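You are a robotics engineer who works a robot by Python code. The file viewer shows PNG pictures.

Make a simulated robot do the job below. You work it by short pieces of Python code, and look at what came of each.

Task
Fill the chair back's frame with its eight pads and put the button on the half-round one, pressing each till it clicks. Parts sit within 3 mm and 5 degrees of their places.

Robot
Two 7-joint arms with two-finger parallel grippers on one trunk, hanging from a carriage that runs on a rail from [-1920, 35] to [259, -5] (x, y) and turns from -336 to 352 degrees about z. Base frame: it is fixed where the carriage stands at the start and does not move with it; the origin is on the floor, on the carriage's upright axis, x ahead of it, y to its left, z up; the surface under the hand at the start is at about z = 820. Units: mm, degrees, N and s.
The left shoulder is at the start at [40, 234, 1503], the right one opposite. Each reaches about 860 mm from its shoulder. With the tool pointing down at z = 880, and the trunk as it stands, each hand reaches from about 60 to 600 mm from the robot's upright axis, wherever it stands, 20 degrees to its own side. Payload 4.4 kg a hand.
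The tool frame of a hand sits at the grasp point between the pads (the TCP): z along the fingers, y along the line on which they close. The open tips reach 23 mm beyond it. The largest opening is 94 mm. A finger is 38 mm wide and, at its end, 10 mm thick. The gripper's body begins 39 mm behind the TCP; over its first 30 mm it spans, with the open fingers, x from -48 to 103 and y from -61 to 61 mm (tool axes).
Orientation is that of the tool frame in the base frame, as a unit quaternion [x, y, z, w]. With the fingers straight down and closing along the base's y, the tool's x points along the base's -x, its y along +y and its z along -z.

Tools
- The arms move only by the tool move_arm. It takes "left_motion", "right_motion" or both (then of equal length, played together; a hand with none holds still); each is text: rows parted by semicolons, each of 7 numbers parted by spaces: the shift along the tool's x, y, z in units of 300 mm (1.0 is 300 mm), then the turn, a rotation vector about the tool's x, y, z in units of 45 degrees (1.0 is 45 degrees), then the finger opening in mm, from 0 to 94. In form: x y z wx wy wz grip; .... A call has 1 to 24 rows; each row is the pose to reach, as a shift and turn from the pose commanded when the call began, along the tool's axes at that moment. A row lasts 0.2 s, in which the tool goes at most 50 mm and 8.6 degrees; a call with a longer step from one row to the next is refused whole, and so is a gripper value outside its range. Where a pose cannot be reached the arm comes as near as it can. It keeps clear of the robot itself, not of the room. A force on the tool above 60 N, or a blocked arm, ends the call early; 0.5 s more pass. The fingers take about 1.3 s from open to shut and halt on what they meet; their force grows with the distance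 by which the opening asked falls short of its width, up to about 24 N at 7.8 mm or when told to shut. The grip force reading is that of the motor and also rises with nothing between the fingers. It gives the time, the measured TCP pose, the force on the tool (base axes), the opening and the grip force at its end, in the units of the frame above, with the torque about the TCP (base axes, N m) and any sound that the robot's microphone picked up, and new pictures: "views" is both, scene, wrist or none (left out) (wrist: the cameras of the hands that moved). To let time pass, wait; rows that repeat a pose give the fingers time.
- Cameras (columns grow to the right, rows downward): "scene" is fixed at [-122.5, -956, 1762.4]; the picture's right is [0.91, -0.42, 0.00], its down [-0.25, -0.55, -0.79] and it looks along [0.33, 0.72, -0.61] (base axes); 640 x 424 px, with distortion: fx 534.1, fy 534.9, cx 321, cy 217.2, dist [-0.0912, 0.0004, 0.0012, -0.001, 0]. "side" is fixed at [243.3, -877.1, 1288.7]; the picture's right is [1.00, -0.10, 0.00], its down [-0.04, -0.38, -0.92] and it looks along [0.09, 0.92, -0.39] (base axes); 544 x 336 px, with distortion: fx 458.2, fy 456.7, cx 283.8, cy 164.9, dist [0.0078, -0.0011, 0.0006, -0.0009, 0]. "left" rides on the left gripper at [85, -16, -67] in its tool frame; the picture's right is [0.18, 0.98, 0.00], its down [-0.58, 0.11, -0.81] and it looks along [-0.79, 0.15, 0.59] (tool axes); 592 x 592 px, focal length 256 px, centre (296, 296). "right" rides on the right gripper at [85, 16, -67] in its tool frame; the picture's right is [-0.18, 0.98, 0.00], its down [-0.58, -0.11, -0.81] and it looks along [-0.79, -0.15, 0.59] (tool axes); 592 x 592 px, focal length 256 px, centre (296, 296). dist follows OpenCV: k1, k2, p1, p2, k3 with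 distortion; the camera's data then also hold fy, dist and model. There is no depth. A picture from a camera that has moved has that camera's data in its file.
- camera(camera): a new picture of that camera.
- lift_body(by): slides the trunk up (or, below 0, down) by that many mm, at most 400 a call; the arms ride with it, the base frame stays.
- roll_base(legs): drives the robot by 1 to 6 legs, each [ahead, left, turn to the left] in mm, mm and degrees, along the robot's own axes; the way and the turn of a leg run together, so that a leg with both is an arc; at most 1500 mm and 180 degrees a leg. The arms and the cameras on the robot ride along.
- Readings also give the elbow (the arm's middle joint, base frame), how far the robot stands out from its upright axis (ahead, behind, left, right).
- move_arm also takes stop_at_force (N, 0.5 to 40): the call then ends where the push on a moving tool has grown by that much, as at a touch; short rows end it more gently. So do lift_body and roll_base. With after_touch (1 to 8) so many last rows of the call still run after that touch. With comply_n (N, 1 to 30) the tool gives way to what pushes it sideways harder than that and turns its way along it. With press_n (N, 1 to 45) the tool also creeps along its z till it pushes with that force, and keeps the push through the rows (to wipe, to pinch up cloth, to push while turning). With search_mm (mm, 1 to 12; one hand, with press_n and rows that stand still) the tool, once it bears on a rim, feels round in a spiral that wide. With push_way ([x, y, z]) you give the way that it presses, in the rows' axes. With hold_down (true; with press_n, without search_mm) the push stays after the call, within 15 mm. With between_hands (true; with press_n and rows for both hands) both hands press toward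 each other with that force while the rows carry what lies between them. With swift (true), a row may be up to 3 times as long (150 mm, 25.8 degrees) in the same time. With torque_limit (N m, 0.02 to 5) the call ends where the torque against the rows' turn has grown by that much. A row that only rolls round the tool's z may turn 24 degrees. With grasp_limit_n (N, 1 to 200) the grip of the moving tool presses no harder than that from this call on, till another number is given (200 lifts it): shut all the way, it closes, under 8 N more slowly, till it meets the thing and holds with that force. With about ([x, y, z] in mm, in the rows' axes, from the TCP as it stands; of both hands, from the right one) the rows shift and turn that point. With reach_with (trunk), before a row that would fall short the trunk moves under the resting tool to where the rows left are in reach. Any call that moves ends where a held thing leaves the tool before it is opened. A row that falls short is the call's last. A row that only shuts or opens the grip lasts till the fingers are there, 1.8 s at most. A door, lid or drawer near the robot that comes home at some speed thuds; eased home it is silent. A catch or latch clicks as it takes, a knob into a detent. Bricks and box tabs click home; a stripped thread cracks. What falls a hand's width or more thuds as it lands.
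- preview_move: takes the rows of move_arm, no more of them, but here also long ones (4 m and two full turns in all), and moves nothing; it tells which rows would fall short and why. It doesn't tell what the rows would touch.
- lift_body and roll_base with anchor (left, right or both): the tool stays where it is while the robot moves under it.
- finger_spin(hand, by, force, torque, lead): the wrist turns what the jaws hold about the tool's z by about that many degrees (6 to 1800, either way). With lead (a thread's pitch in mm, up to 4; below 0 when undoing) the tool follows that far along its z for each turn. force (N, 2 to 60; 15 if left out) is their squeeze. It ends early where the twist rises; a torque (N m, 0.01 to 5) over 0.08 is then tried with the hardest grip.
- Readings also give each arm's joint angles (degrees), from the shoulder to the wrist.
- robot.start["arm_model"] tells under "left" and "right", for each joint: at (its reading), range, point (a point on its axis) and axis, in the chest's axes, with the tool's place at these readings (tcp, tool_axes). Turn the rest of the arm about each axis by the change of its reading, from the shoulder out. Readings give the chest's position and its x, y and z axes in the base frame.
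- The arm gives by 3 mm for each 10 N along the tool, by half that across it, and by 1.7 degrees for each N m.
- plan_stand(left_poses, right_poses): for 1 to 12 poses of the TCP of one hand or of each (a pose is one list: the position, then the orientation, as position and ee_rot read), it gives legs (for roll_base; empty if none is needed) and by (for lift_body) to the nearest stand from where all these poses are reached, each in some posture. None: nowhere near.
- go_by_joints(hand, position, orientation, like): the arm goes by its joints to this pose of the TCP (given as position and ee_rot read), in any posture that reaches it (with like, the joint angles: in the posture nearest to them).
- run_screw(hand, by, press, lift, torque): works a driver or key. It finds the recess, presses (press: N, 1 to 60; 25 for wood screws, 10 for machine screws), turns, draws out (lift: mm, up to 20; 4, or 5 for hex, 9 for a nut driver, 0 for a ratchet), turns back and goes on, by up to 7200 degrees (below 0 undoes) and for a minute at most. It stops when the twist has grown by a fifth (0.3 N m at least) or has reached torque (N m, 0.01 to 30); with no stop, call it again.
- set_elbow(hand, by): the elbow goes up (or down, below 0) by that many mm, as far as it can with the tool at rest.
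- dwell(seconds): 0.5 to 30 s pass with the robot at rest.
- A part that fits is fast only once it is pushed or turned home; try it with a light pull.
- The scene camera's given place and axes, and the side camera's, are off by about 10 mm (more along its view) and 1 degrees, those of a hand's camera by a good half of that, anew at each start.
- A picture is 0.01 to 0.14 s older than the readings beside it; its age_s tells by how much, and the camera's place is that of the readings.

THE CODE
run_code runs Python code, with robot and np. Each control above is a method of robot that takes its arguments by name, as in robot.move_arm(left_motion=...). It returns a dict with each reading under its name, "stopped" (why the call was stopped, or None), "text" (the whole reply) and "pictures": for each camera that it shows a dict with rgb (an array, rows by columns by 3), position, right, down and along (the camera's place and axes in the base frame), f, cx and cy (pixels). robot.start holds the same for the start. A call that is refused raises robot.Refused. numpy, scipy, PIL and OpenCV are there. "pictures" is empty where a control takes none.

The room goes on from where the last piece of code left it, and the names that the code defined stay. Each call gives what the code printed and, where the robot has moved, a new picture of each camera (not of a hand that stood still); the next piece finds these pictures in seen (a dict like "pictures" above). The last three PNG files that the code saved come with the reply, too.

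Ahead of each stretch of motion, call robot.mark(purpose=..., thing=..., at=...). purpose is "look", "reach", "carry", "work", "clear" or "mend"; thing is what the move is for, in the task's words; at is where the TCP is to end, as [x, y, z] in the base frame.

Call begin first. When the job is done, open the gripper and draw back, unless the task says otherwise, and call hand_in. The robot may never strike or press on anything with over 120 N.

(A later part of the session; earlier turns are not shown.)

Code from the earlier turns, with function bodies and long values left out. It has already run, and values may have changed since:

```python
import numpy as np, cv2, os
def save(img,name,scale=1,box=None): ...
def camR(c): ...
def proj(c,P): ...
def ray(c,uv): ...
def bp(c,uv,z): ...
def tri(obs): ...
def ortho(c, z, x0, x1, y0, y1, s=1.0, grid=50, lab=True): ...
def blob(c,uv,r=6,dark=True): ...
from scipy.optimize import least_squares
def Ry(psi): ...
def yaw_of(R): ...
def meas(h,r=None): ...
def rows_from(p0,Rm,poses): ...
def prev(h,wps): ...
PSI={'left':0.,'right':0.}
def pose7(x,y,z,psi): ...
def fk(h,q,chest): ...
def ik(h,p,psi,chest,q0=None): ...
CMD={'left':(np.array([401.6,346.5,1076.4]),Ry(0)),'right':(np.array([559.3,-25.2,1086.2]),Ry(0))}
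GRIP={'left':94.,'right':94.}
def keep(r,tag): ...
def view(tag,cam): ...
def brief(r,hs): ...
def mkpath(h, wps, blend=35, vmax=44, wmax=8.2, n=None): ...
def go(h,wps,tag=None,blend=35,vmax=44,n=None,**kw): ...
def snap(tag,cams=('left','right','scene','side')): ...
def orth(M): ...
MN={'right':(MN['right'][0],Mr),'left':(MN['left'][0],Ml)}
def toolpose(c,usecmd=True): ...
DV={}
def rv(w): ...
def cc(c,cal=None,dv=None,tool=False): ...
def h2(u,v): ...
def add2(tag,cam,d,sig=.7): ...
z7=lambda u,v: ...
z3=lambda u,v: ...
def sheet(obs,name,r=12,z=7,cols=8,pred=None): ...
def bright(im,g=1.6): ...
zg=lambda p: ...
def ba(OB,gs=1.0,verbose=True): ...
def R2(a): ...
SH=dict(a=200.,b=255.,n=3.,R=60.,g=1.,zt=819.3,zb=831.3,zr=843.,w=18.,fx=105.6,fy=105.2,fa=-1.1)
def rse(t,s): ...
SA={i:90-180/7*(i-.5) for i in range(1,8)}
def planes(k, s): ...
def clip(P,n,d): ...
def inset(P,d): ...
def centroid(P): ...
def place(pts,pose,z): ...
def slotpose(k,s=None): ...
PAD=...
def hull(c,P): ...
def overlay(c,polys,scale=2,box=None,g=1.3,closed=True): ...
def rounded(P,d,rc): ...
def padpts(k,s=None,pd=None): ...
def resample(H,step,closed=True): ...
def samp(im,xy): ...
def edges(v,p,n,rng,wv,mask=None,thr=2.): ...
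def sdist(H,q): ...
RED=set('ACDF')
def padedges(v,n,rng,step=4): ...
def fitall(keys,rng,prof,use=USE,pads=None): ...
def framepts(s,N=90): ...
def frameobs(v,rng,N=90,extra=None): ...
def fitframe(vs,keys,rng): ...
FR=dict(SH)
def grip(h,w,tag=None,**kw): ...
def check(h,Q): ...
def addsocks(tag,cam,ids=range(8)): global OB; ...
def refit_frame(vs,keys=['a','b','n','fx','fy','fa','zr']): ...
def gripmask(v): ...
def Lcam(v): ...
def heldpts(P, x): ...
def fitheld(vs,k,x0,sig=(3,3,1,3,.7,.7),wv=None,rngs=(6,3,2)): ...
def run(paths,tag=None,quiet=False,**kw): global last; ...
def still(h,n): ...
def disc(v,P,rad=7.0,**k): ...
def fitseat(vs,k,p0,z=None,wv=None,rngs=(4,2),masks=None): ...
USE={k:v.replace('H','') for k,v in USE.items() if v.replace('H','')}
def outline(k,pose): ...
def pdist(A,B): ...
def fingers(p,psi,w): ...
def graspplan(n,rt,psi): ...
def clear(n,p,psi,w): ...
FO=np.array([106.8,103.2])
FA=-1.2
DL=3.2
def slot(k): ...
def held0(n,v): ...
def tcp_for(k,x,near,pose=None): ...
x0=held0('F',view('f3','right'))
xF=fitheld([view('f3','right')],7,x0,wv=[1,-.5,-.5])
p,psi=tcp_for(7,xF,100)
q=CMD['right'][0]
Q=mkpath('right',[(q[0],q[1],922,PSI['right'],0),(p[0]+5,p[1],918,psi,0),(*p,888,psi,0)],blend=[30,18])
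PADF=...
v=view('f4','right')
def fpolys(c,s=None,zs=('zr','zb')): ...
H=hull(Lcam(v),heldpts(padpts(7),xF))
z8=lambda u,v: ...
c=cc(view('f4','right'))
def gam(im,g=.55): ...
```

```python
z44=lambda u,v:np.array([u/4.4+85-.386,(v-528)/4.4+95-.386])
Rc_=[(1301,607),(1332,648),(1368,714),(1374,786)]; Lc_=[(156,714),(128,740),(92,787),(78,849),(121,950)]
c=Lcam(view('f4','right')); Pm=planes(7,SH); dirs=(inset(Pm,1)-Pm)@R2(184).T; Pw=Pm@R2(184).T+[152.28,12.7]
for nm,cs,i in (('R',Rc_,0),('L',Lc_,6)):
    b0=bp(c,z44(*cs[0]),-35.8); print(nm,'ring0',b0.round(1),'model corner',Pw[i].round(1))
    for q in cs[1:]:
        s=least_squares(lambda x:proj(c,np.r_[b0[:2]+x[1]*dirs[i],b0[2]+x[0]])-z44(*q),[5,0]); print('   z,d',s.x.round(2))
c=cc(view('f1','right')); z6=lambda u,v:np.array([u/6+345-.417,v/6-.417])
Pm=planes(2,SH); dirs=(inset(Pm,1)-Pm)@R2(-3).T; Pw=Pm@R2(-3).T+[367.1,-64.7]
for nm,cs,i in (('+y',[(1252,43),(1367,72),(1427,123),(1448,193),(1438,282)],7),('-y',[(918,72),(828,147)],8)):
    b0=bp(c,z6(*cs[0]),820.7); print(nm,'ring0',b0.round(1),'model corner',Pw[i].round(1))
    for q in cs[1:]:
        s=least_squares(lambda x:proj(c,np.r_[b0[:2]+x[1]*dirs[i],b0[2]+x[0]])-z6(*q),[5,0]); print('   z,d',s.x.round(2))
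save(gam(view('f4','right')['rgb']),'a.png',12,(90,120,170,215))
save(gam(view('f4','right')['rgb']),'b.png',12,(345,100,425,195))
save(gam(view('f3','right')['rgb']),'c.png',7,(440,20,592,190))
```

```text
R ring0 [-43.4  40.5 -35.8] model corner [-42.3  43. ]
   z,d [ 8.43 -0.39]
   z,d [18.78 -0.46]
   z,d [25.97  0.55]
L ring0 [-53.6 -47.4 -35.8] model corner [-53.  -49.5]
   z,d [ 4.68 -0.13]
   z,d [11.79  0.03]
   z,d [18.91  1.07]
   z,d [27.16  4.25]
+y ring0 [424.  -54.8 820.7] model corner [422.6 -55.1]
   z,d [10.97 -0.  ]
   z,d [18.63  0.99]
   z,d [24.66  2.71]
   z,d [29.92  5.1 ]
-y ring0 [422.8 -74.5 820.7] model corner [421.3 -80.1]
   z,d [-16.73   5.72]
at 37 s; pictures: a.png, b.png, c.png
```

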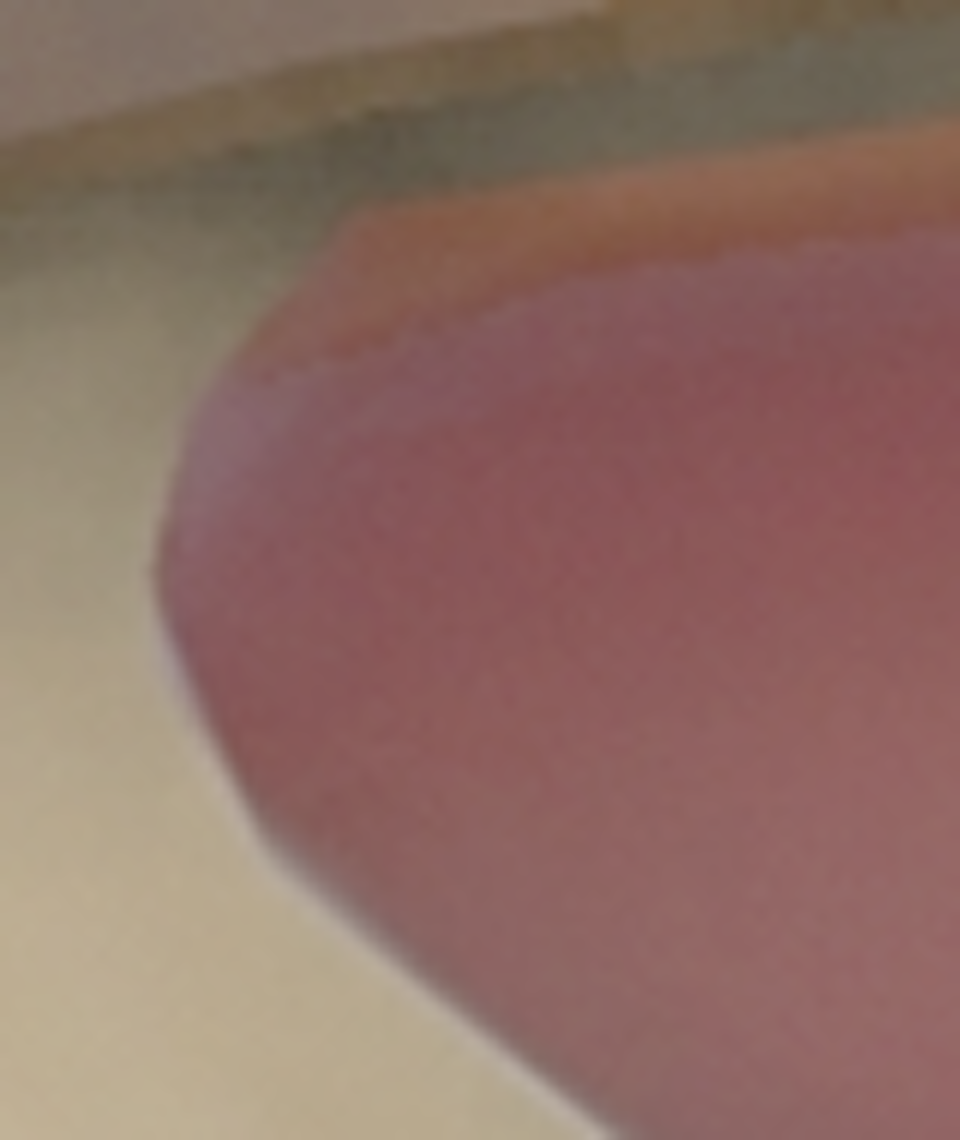

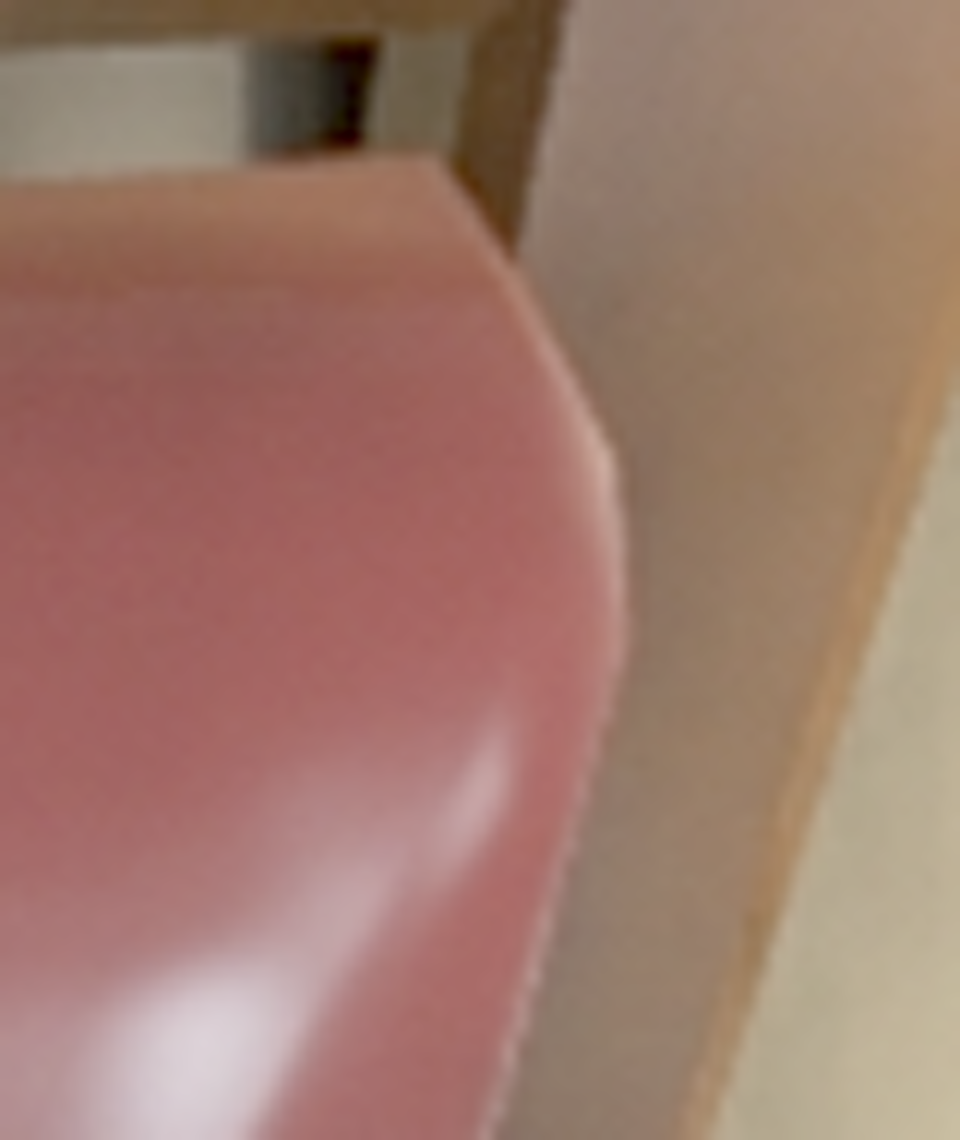

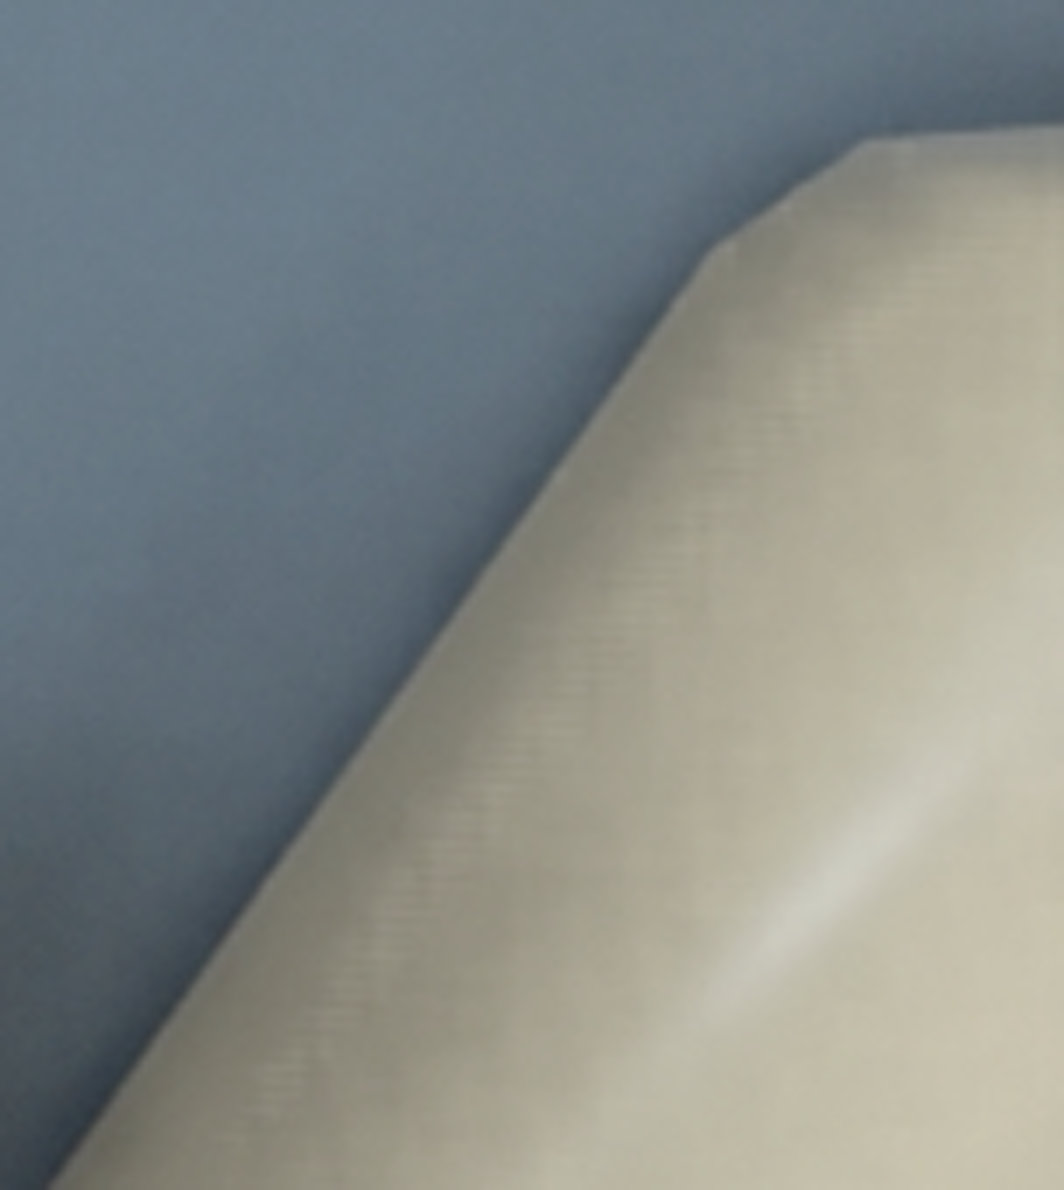

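```python
PZ=np.array([0,11,18.6,24.7,29.9,33,34.3]); PD=np.array([0,0,1,2.7,5.5,10,15.]); SH.update(g=0.,rc=4.,R=57.7,a=197.9,b=251.8,Rh=56.0)
def planes(k,s):
    if k==0:
        t=np.radians(np.linspace(-90,90,15)); P=s['Rh']*np.c_[np.cos(t),np.sin(t)]; cs=[0,14]
    else:
        t=np.radians(np.linspace(-90/7,90/7,5)); r=rse(t+np.radians(SA[k]),s)
        P=np.vstack([r[:,None]*np.c_[np.cos(t),np.sin(t)],s['R']*np.c_[np.cos(t[[-1,0]]),np.sin(t[[-1,0]])]]); cs=[0,4,5,6]
    out=[]
    for i in range(len(P)):
        if i in cs:
            for j in (i-1,(i+1)%len(P)): e=P[j]-P[i]; out.append(P[i]+e/np.linalg.norm(e)*s['rc'])
        else: out.append(P[i])
    return np.array(out)
def padpts(k,s=None,pd=None):
    s=s or SH; pd=PD if pd is None else pd; P=planes(k,s)
    return np.vstack([np.c_[Q,np.full(len(Q),z)] for Q,z in zip([inset(P,d) for d in pd],PZ)])
def outline(k,pose): return planes(k,SH)@R2(pose[2]).T+pose[:2]
def padedges(v,n,rng,step=4):
    c=cc(v); k,p=PAD[n]; H=hull(c,place(padpts(k),p,SH['zt'])); m=gripmask(v)
    for o,(ko,po) in PAD.items():
        if o!=n:
            Ho=hull(c,place(padpts(ko),po,SH['zt']))
            if Ho is not None and np.abs(Ho).max()<5e3:
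                cv2.fillConvexPoly(m,np.round(Ho).astype(np.int32),1); cv2.polylines(m,[np.round(Ho).astype(np.int32)],True,1,7)
    return edges(v,*resample(H,step),rng,[1,-.25,-.25] if n in RED else [.6,.4,0],m)[0]
def fitall(keys,rng,prof,use=None,pads=None,dv=False):
    use=use or USE; pads=pads or sorted({n for v in use for n in use[v]})
    E={(v,n):padedges(view(*v),n,rng if v[1] in MN else min(rng,2)) for v in use for n in use[v] if n in pads}; C={v:cc(view(*v)) for v in use}
    pi=[2,3,4,5,6] if prof else []; hv=[v for v in use if v[1] in MN] if dv else []; m=len(keys)+len(pi)
    x0=np.r_[[SH[k] for k in keys],PD[pi],np.concatenate([PAD[n][1] for n in pads]),np.zeros(6*len(hv))]
    def un(x):
        s=dict(SH); s.update(zip(keys,x)); pd=PD.copy(); pd[pi]=x[len(keys):m]
        return s,pd,dict(zip(pads,x[m:m+3*len(pads)].reshape(-1,3))),dict(zip(hv,x[m+3*len(pads):].reshape(-1,6)))
    cache={}
    def f(x,rep=False):
        s,pd,ps,dd=un(x); key=x[:m].tobytes()
        if key not in cache: cache[key]={n:padpts(PAD[n][0],s,pd) for n in pads}
        W={n:place(cache[key][n],ps[n],s['zt']) for n in pads}
        for v in hv: C[v]=cc(view(*v),dv=DV.get(v,np.zeros(6))+dd[v])
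        res=[sdist(hull(C[v],W[n]),q) for (v,n),q in E.items()]
        if rep: return dict(zip(E,res))
        if prof: res.append((pd-PD)*.3)
        for v in hv: res+= [dd[v]/[.4,.4,.4,.08,.08,.08]*.3]*20
        return np.concatenate(res)
    s_=least_squares(f,x0,loss='cauchy',f_scale=max(.5,rng/5),max_nfev=25)
    s,pd,ps,dd=un(s_.x); rep=f(s_.x,True); SH.update(s); PD[:]=pd
    for n in pads: PAD[n][1]=ps[n]
    return rep
PAD['F']=PADF; PAD['H']=[0,np.array([272,-334.7,80.5])]
UC={('s','left'):'B',('r4','left'):'B',('s','right'):'E',('r1','right'):'EG',('r2','right'):'E',('r3','right'):'H',('r4','right'):'H',('s','scene'):'EH',('s','side'):'E',('f1','right'):'EG',('f2','right'):'EG'}
for rng in (4,2.5): rep=fitall(['a','b','n','R','Rh','rc'],rng,True,UC,dv=True)
print({k:round(float(v),2) for k,v in SH.items()},PD.round(1))
for n in 'BEGH': print(n,PAD[n][0],PAD[n][1].round(1),[(v,len(r_),round(float(np.median(r_)),2),round(float(r_.std()),2)) for (v,m),r_ in rep.items() if m==n])
UR={('s','left'):'ACD',('r4','left'):'ACD',('s','right'):'CDF',('r1','right'):'DF',('r2','right'):'F',('f1','right'):'F',('s','scene'):'DF',('r4','scene'):'C',('s','side'):'CDF'}
for rng in (4,2.5): rep=fitall([],rng,False,UR,dv=True)
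for n in 'ACDF': print(n,PAD[n][0],PAD[n][1].round(1),[(v,len(r_),round(float(np.median(r_)),2),round(float(r_.std()),2)) for (v,m),r_ in rep.items() if m==n])
c=cc(view('f1','right')); save(overlay(c,[hull(c,place(padpts(PAD[n][0]),PAD[n][1],SH['zt'])) for n in 'EFG'],2.5,(0,0,592,380),1.6),'a.png')
x0=held0('F',view('f3','right')); print(x0.round(2)); xF=fitheld([view('f4','right')],7,x0,sig=(3,3,.4,3,.5,.5),rngs=(4,2.5))
c=Lcam(view('f4','right')); save(overlay(c,[hull(c,heldpts(padpts(7),xF))],4,(85,90,415,380),1.5),'b.png')
PADF=PAD.pop('F'); PADH=PAD.pop('H')
```

```text
Traceback (most recent call last):
  File "code36", line 38, in f
    if key not in cache: cache[key]={n:padpts(PAD[n][0],s,pd) for n in pads}
                                       ~~~~~~^^^^^^^^^^^^^^^^
  File "code36", line 17, in padpts
    return np.vstack([np.c_[Q,np.full(len(Q),z)] for Q,z in zip([inset(P,d) for d in pd],PZ)])
                                                                 ~~~~~^^^^^
  File "code12", line 31, in inset
    for ni,pi in zip(n,P): Q=clip(Q,ni,ni@pi-d)
                             ~~~~^^^^^^^^^^^^^^
  File "code12", line 20, in clip
    f=P@n-d; out=[]
      ~^~
ValueError: matmul: Input operand 1 has a mismatch in its core dimension 0, with gufunc signature (n?,k),(k,m?)->(n?,m?) (size 2 is different from 0)
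at 37 s; pictures: none, as the robot has not moved
```

```python
from scipy.optimize import least_squares as _ls
def least_squares(f,x0,**k):
    x0=np.array(x0,float); s=_ls(lambda d:f(x0+d),np.zeros(len(x0)),**k); s.x=x0+s.x; return s
print({k:round(float(v),2) for k,v in SH.items()},PD.round(1),list(PAD))
for rng in (4,2.5): rep=fitall(['a','b','n','R','Rh','rc'],rng,True,UC,dv=True)
print({k:round(float(v),2) for k,v in SH.items()},PD.round(1))
for n in 'BEGH': print(n,PAD[n][0],PAD[n][1].round(1),[(v,len(r_),round(float(np.median(r_)),2),round(float(r_.std()),2)) for (v,m),r_ in rep.items() if m==n])
UR={('s','left'):'ACD',('r4','left'):'ACD',('s','right'):'CDF',('r1','right'):'DF',('r2','right'):'F',('f1','right'):'F',('s','scene'):'DF',('r4','scene'):'C',('s','side'):'CDF'}
for rng in (4,2.5): rep=fitall([],rng,False,UR,dv=True)
for n in 'ACDF': print(n,PAD[n][0],PAD[n][1].round(1),[(v,len(r_),round(float(np.median(r_)),2),round(float(r_.std()),2)) for (v,m),r_ in rep.items() if m==n])
c=cc(view('f1','right')); save(overlay(c,[hull(c,place(padpts(PAD[n][0]),PAD[n][1],SH['zt'])) for n in 'EFG'],2.5,(0,0,592,380),1.6),'a.png')
x0=held0('F',view('f3','right')); print(x0.round(2)); xF=fitheld([view('f4','right')],7,x0,sig=(3,3,.4,3,.5,.5),rngs=(4,2.5))
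c=Lcam(view('f4','right')); save(overlay(c,[hull(c,heldpts(padpts(7),xF))],4,(85,90,415,380),1.5),'b.png')
PADF=PAD.pop('F'); PADH=PAD.pop('H')
```

```text
{'a': 197.9, 'b': 251.8, 'n': 2.95, 'R': 57.7, 'g': 0.0, 'zt': 820.7, 'zb': 832.7, 'zr': 844.8, 'w': 18.0, 'fx': 105.51, 'fy': 103.66, 'fa': -1.34, 'rc': 4.0, 'Rh': 56.0} [ 0.   0.   1.   2.7  5.5 10.  15. ] ['A', 'B', 'C', 'D', 'E', 'G', 'F', 'H']
{'a': 199.39, 'b': 253.4, 'n': 2.91, 'R': 56.78, 'g': 0.0, 'zt': 820.7, 'zb': 832.7, 'zr': 844.8, 'w': 18.0, 'fx': 105.51, 'fy': 103.66, 'fa': -1.34, 'rc': 2.97, 'Rh': 56.2} [ 0.   0.   0.5  3.8 10.3 13.9 16. ]
B 6 [685.2 341.7 178. ] [(('s', 'left'), 86, 0.19, 0.17), (('r4', 'left'), 95, 0.18, 0.24)]
E 2 [367.7 -62.2  -3.5] [(('s', 'right'), 85, 0.02, 0.12), (('r1', 'right'), 90, 0.06, 0.15), (('r2', 'right'), 93, -0.05, 0.25), (('s', 'scene'), 29, -0.21, 0.3), (('s', 'side'), 35, 0.12, 0.44), (('f1', 'right'), 171, -0.05, 0.5), (('f2', 'right'), 84, -0.04, 0.08)]
G 4 [ 385.8 -305.6    1. ] [(('r1', 'right'), 126, 0.02, 0.11), (('f1', 'right'), 68, -0.05, 0.33), (('f2', 'right'), 9, 0.5, 1.49)]
H 0 [ 270.8 -334.2   80.3] [(('r3', 'right'), 92, -0.01, 0.24), (('r4', 'right'), 114, 0.02, 0.34), (('s', 'scene'), 25, 0.09, 0.76)]
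A 3 [359.1 451.    2. ] [(('s', 'left'), 89, 0.19, 0.34), (('r4', 'left'), 69, -0.03, 0.96)]
C 1 [426.1 222.8  11.3] [(('s', 'left'), 35, -0.77, 0.53), (('r4', 'left'), 16, -0.56, 0.8), (('s', 'right'), 47, -0.19, 0.68), (('r4', 'scene'), 23, -1.11, 0.65), (('s', 'side'), 6, -0.65, 0.66)]
D 5 [692.3  92.9 178.8] [(('s', 'left'), 24, -0.32, 0.39), (('r4', 'left'), 27, 0.05, 0.55), (('s', 'right'), 80, 0.06, 0.16), (('r1', 'right'), 46, -0.2, 0.77), (('s', 'scene'), 28, 0.24, 0.81), (('s', 'side'), 17, -0.25, 0.46)]
F 7 [ 633.3 -134.5  188.3] [(('s', 'right'), 79, -0.05, 0.24), (('r1', 'right'), 100, -0.12, 0.21), (('r2', 'right'), 86, -0.01, 0.37), (('f1', 'right'), 172, 0.09, 0.31), (('s', 'scene'), 4, -0.8, 0.64), (('s', 'side'), 5, -0.58, 0.45)]
[154.51  11.43 -35.93 183.73   0.     0.  ]
held [154.48  12.55 -36.79 183.95   0.37   0.04] n 179 rms 0.66
at 37 s; pictures: a.png, b.png
```

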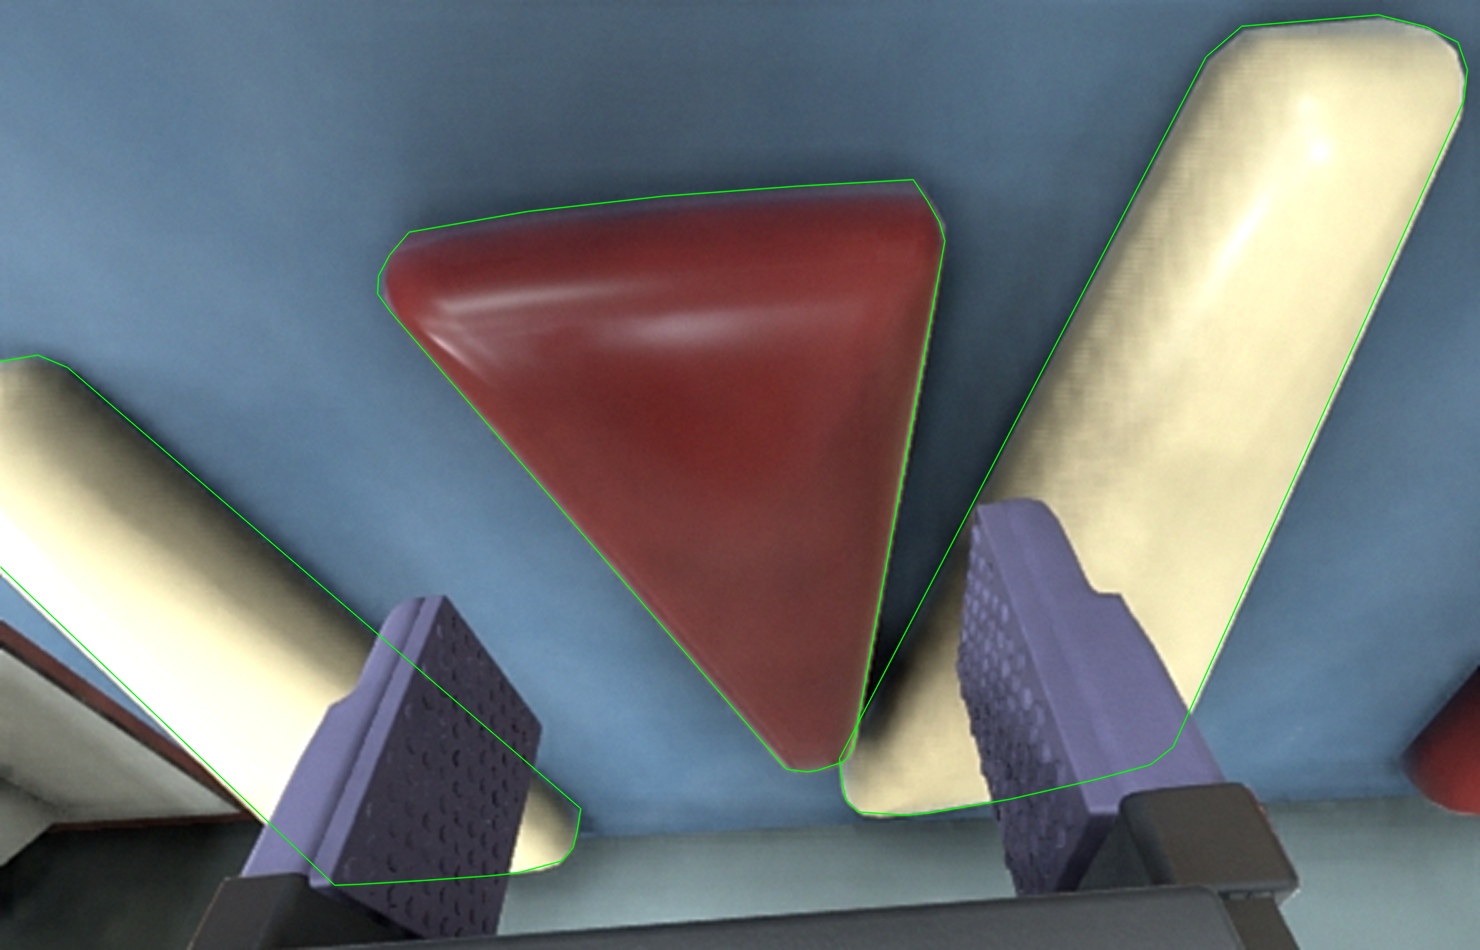

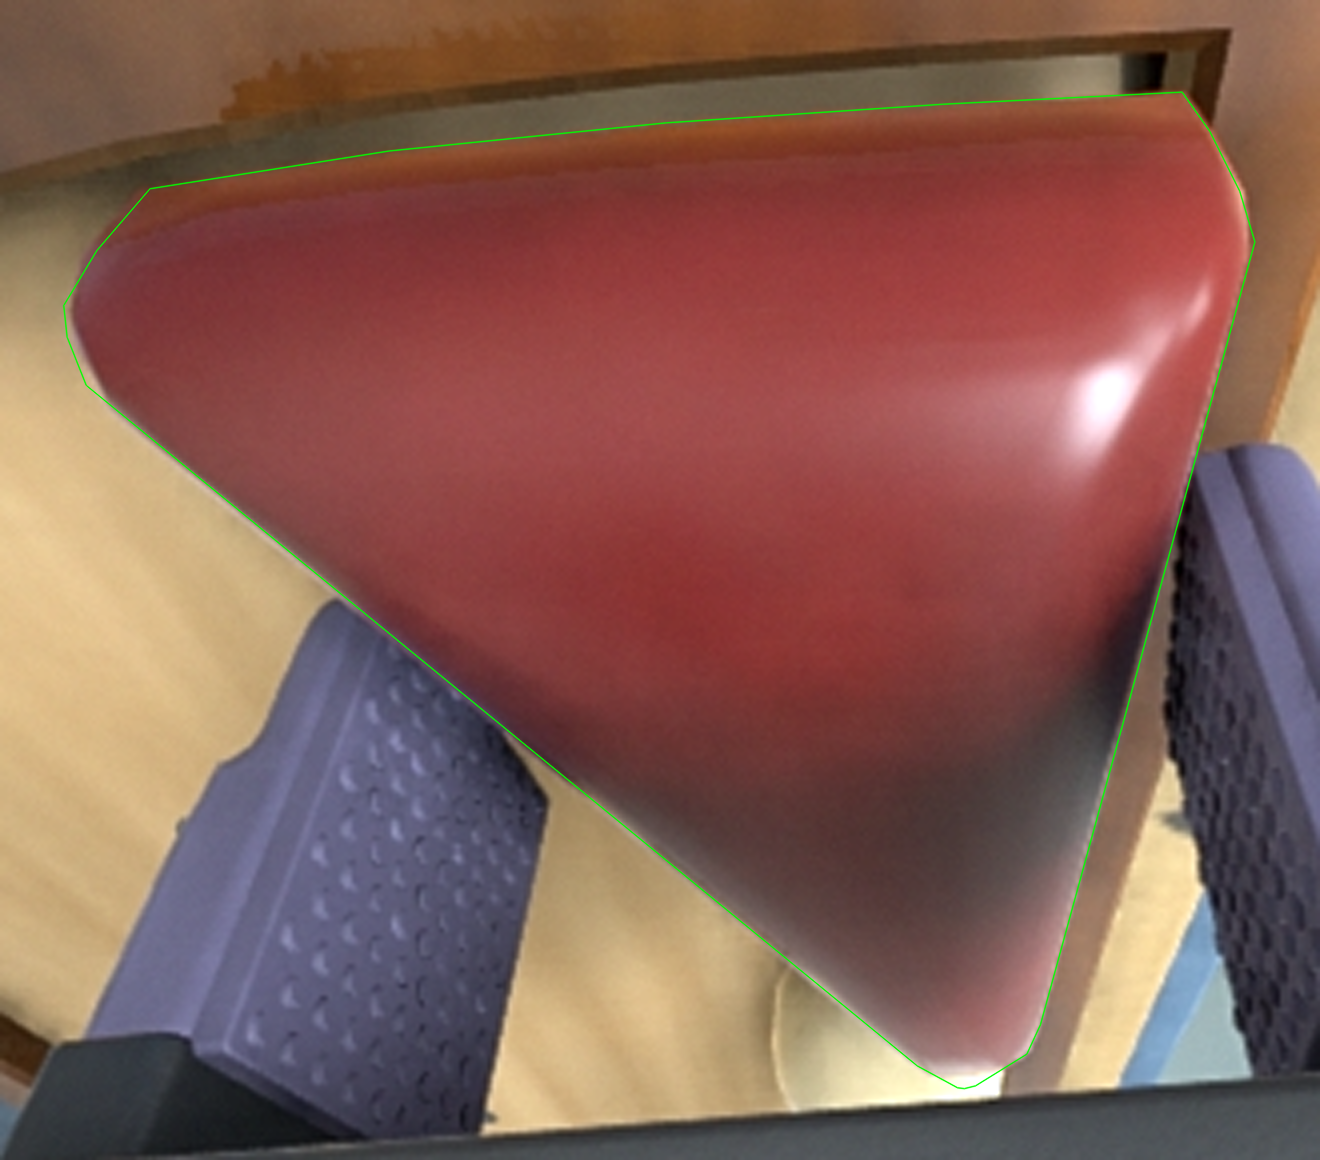

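```python
FO=np.array([107.4,103.2]); DL=0.2
r=run({'right':np.array([[140.6,-48.3,z,97.75,0] for z in (886,883,880,877,874,871,868,865)])},'f5',stop_at_force=6)
print(cc(view('f5','right'))['P'])
```

```text
right pos [140.3 -49.2 870. ] yaw 97.5 tilt [-0.06 -0.25] cmd [140.6 -48.3 870. ] F [0.4, 0.1, 1.5] T [-0.04, 0.08, 0.02] grip 77.2 24.3 q [5, 26, -79, 116, 10, -92, -18] elbow [  78. -368. 1055.]
 t 39.3 stopped: stopped in row 8 (right hand): the force on the tool changed by as much as was asked; the commanded pose now lies on the row's line, as far along as the tool got | right joints allow a turn about the tool's z of: [170.0, -220.0] | chest position: [-0.1, -0.1, 1403.6] | heard: snap | stopped in row 8 (right hand): the force on the tool changed by as much as was asked; the commanded pose now lies on the row's line, as far along as the tool got
[140.78901447 -48.54516012 869.76966748]
at 39 s; pictures: scene, right, side
```

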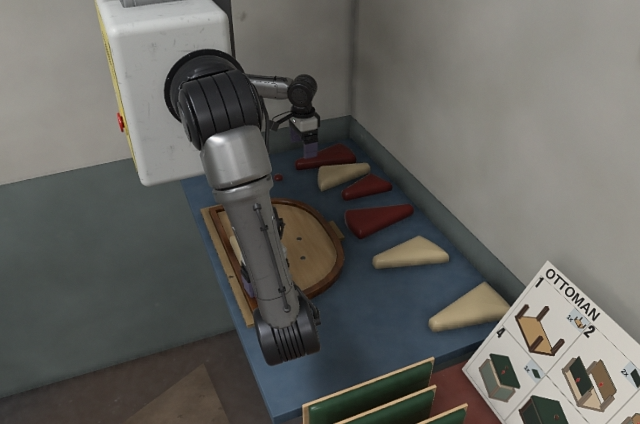

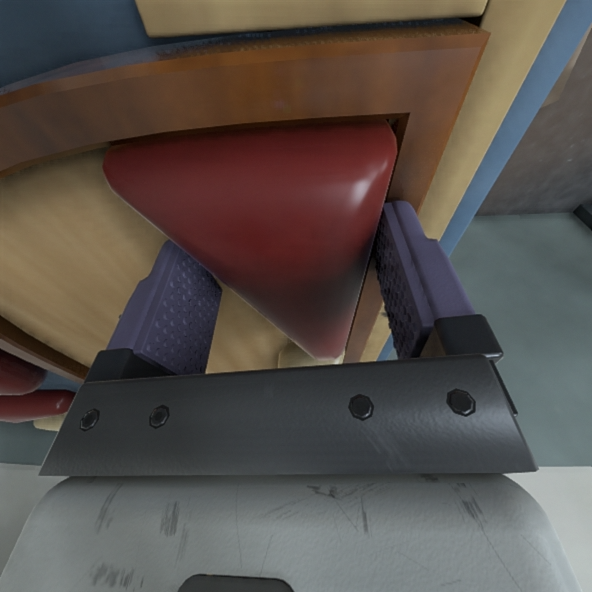

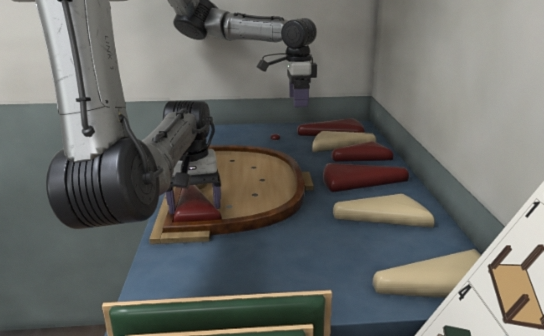

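```python
def zrows(h,zs,g=None): return {h:np.array([[*CMD[h][0][:2],z,PSI[h],GRIP[h] if g is None else g] for z in zs])}
robot.mark(purpose='work',thing='short red pad (right end)',at=[140.6,-48.3,869])
r=run(zrows('right',(867,865)))
r=run(zrows('right',(869,871)),'f6')
```

```text
right pos [140.3 -49.2 869.9] yaw 97.5 tilt [-0.05 -0.41] cmd [140.6 -48.3 865. ] F [-0.3, 1.1, 15.4] T [-0.3, 0.11, 0.02] grip 77.2 23.6 q [5, 26, -79, 116, 10, -92, -18] elbow [  76. -368. 1053.]
 t 39.9 stopped: None | right joints allow a turn about the tool's z of: [170.0, -220.0] | chest position: [0.1, -0.1, 1403.9]
right pos [140.2 -49.3 870. ] yaw 97.5 tilt [-0.15 -0.17] cmd [140.6 -48.3 871. ] F [2.2, 2.0, -3.3] T [0.05, 0.1, 0.01] grip 77.2 23.9 q [5, 26, -79, 116, 10, -92, -18] elbow [  78. -367. 1055.]
 t 40.5 stopped: None | right joints allow a turn about the tool's z of: [170.0, -220.0] | chest position: [1.3, -0.4, 1402.7]
at 41 s; pictures: scene, side
```

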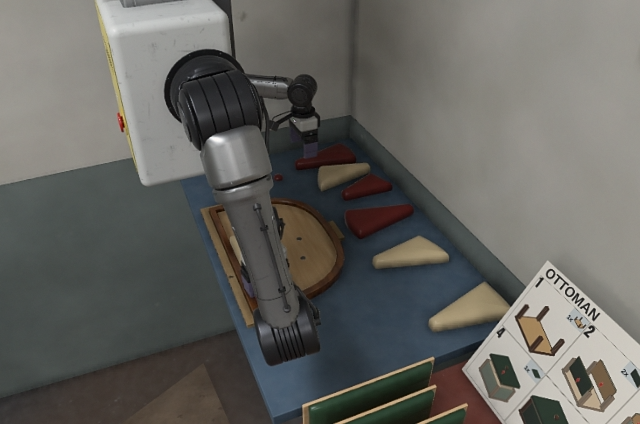

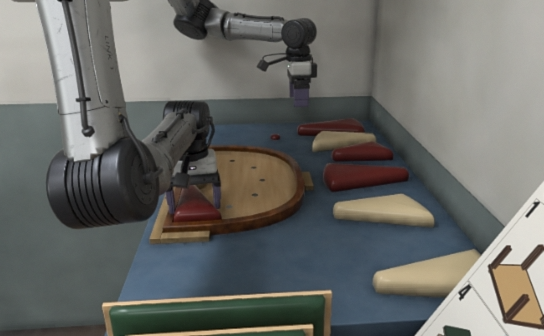

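```python
PAD['F']=PADF
for rng in (6,4,2.5): rep=fitall([],rng,False,{**USE,('f1','right'):'EG'},pads=list('ABCDEG'))
PAD.pop('F')
for n in PAD: print(n,PAD[n][0],PAD[n][1].round(1))
psi=PAD['D'][1][2]-180; p,w=graspplan('D',166,psi); print(p,w,psi)
q=CMD['right'][0]
wp=[(q[0],q[1],925,PSI['right'],88),(p[0]-20,p[1]-5,935,psi+3,93),(*p,905,psi,93)]
if check('right',mkpath('right',wp+[(*p,857,psi,93)])):
    robot.mark(purpose='clear',thing='short red pad (right end)',at=[q[0],q[1],925])
    r=run(zrows('right',(870,),88))
    robot.mark(purpose='reach',thing='long red pad',at=[*p,857])
    r=go('right',wp,'d1',blend=[30,20])
    old=PAD['D'][1].copy(); ims=[]
    for k in (3,5):
        PAD['D']=[k,old.copy()]
        for rng in (5,3): rep=fitall([],rng,False,use={('d1','right'):'D'})
        r_=np.concatenate(list(rep.values())); print(k,PAD['D'][1].round(1),len(r_),r_.std())
        c=cc(view('d1','right')); c['rgb']=gam(c['rgb'],.7); ims.append(overlay(c,[hull(c,place(padpts(k),PAD['D'][1],SH['zt']))],3.5,(90,0,490,150),1.2))
    save(np.vstack(ims),'a.png')
```

```text
A 3 [359.  449.2   2. ]
B 6 [685.4 341.8 178. ]
C 1 [426.7 219.   12.4]
D 5 [692.5  95.8 180.5]
E 2 [368.1 -60.7  -4.1]
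G 4 [ 385.7 -306.1    1.1]
[526.53347852  94.25533843] 84.45008552435556 0.523158639379318
preview: every row is in reach
right pos [140.9 -49.6 870.2] yaw 97.5 tilt [-0.15 -0.17] cmd [140.6 -48.3 870. ] F [0.3, 0.1, 0.1] T [-0.05, 0.01, -0.01] grip 87.6 0.0 q [5, 26, -79, 116, 10, -92, -18] elbow [  78. -370. 1055.]
 t 41.7 stopped: None | right joints allow a turn about the tool's z of: [170.0, -220.0] | chest position: [1.1, -0.5, 1403.1]
right pos [527.1  93.1 906. ] yaw 0.6 tilt [-0.23 -0.  ] cmd [526.5  94.3 905. ] F [-0.2, -0.4, 0.1] T [0.03, 0.0, 0.03] grip 90.3 0.1 q [38, -18, -39, 42, 12, -82, 39] elbow [ 277. -103. 1145.]
 t 45.2 stopped: None | right joints allow a turn about the tool's z of: [0.0, -230.0] | chest position: [1.1, -0.7, 1402.8]
3 [693.2  92.8 178.9] 177 0.2561997312008039
5 [693.2  92.8 178.9] 181 0.214109088212565
at 45 s; pictures: scene, right, side, a.png
```

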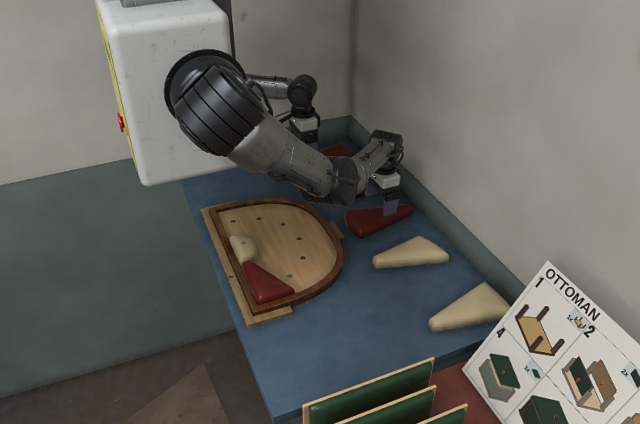

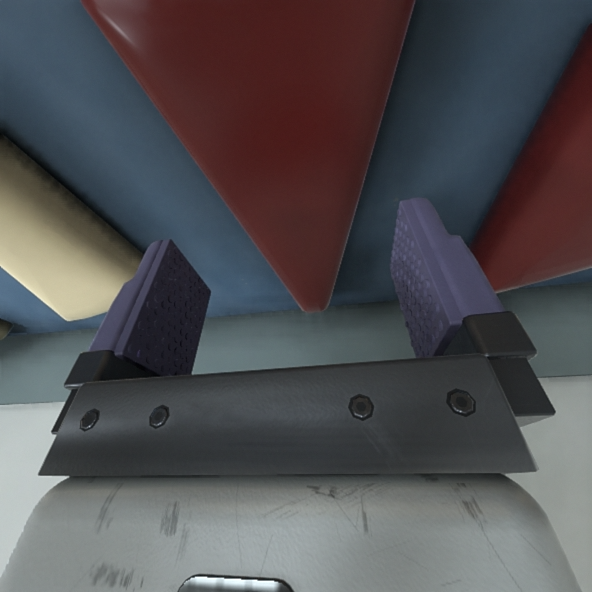

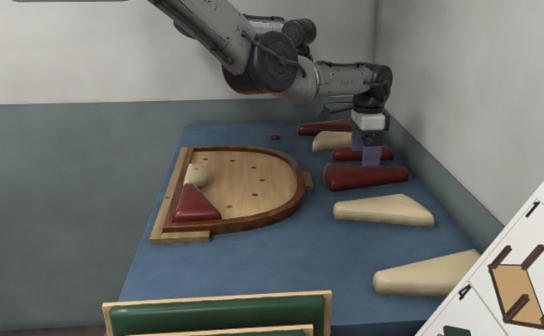

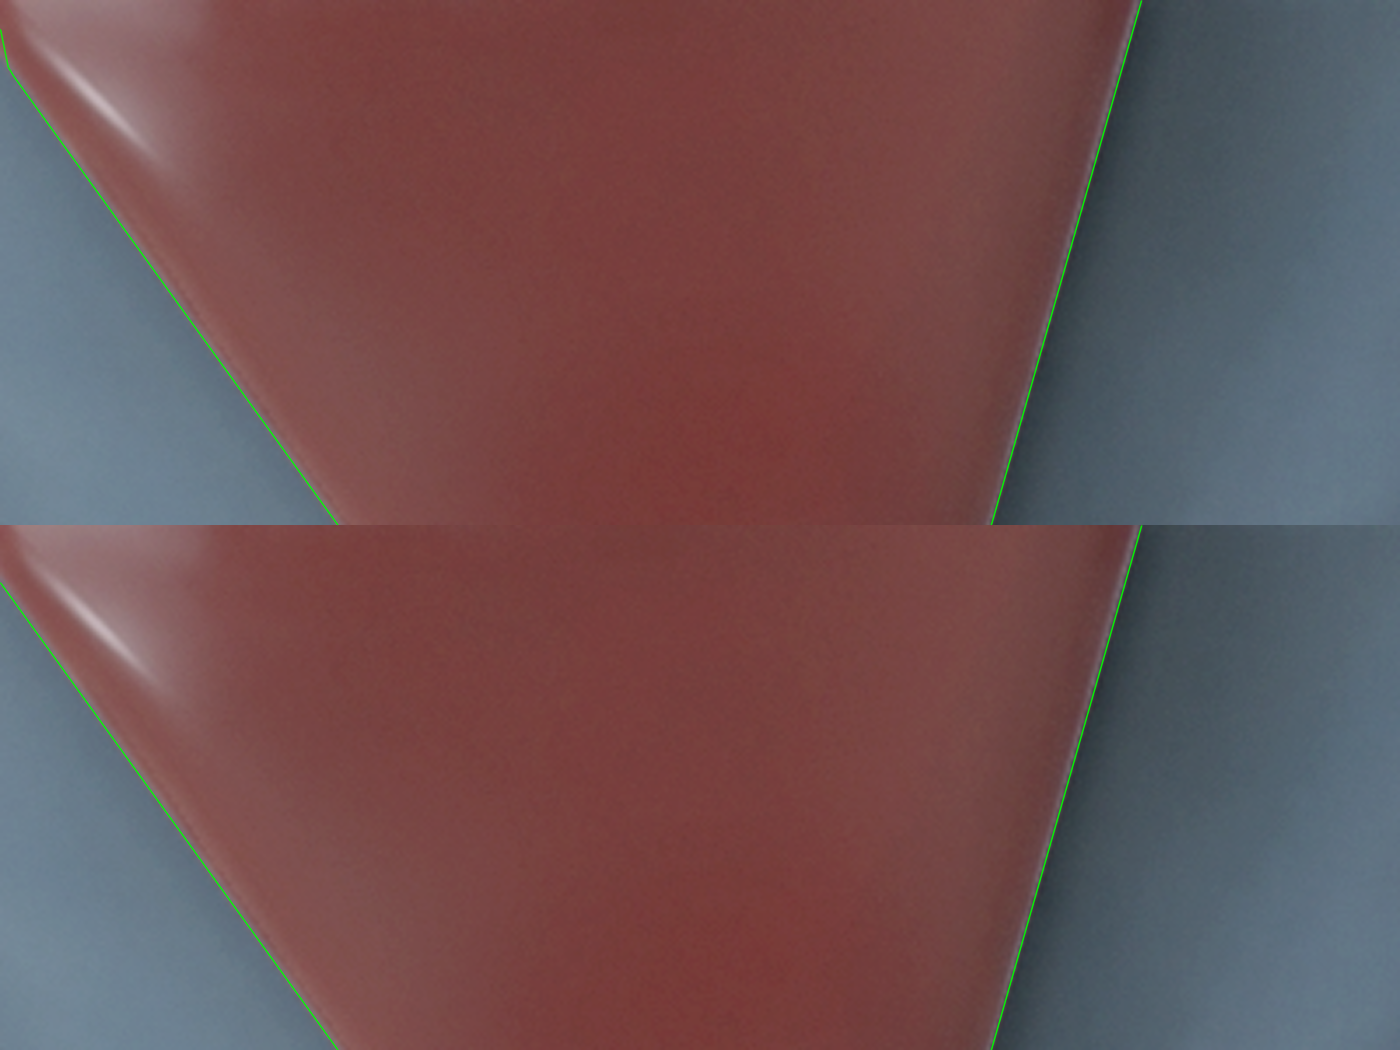

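```python
def ov2(v,polys,scale,box,g=.55):
    im=cv2.resize(gam(v['rgb'],g)[box[1]:box[3],box[0]:box[2]],None,fx=scale,fy=scale,interpolation=cv2.INTER_CUBIC)
    lo,hi=np.percentile(im,[.5,99.5]); im=np.clip((im-lo)/(hi-lo)*255,0,255).astype(np.uint8)
    for H,col in zip(polys,[(0,255,0),(255,255,0),(0,255,255)]*5):
        if H is None: continue
        for q in (resample(H,10/scale)[0]-box[:2]+.5)*scale-.5:
            if np.abs(q).max()<3e3: cv2.circle(im,tuple(np.round(q*8).astype(int).tolist()),8,col,-1,cv2.LINE_AA,3)
    return im
def fitsz(ims,H=560): return np.hstack([cv2.copyMakeBorder(i,0,max(0,H-i.shape[0]),0,4,0)[:H] for i in ims])
pD=np.array([693.2,92.8,178.9]); rows=[]
for k in (3,5):
    rows.append(fitsz([ov2(view(*v),[hull(cc(view(*v)),place(padpts(k),pD,SH['zt']))],s_,b) for v,s_,b in ((('r1','right'),7,(395,155,480,235)),(('s','left'),6,(0,60,130,150)),(('d1','right'),7,(70,0,110,80)))]))
save(np.vstack(rows),'a.png')
pA=np.array([356.0,445.8,2.6]); rows=[]
for k in (3,5):
    rows.append(fitsz([ov2(view(*v),[hull(cc(view(*v)),place(padpts(k),pA,SH['zt']))],s_,b) for v,s_,b in ((('s','left'),8,(300,210,395,280)),(('r4','scene'),9,(295,130,370,190)))]))
save(np.vstack(rows),'b.png')
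```

```text
at 45 s; pictures: a.png, b.png
```

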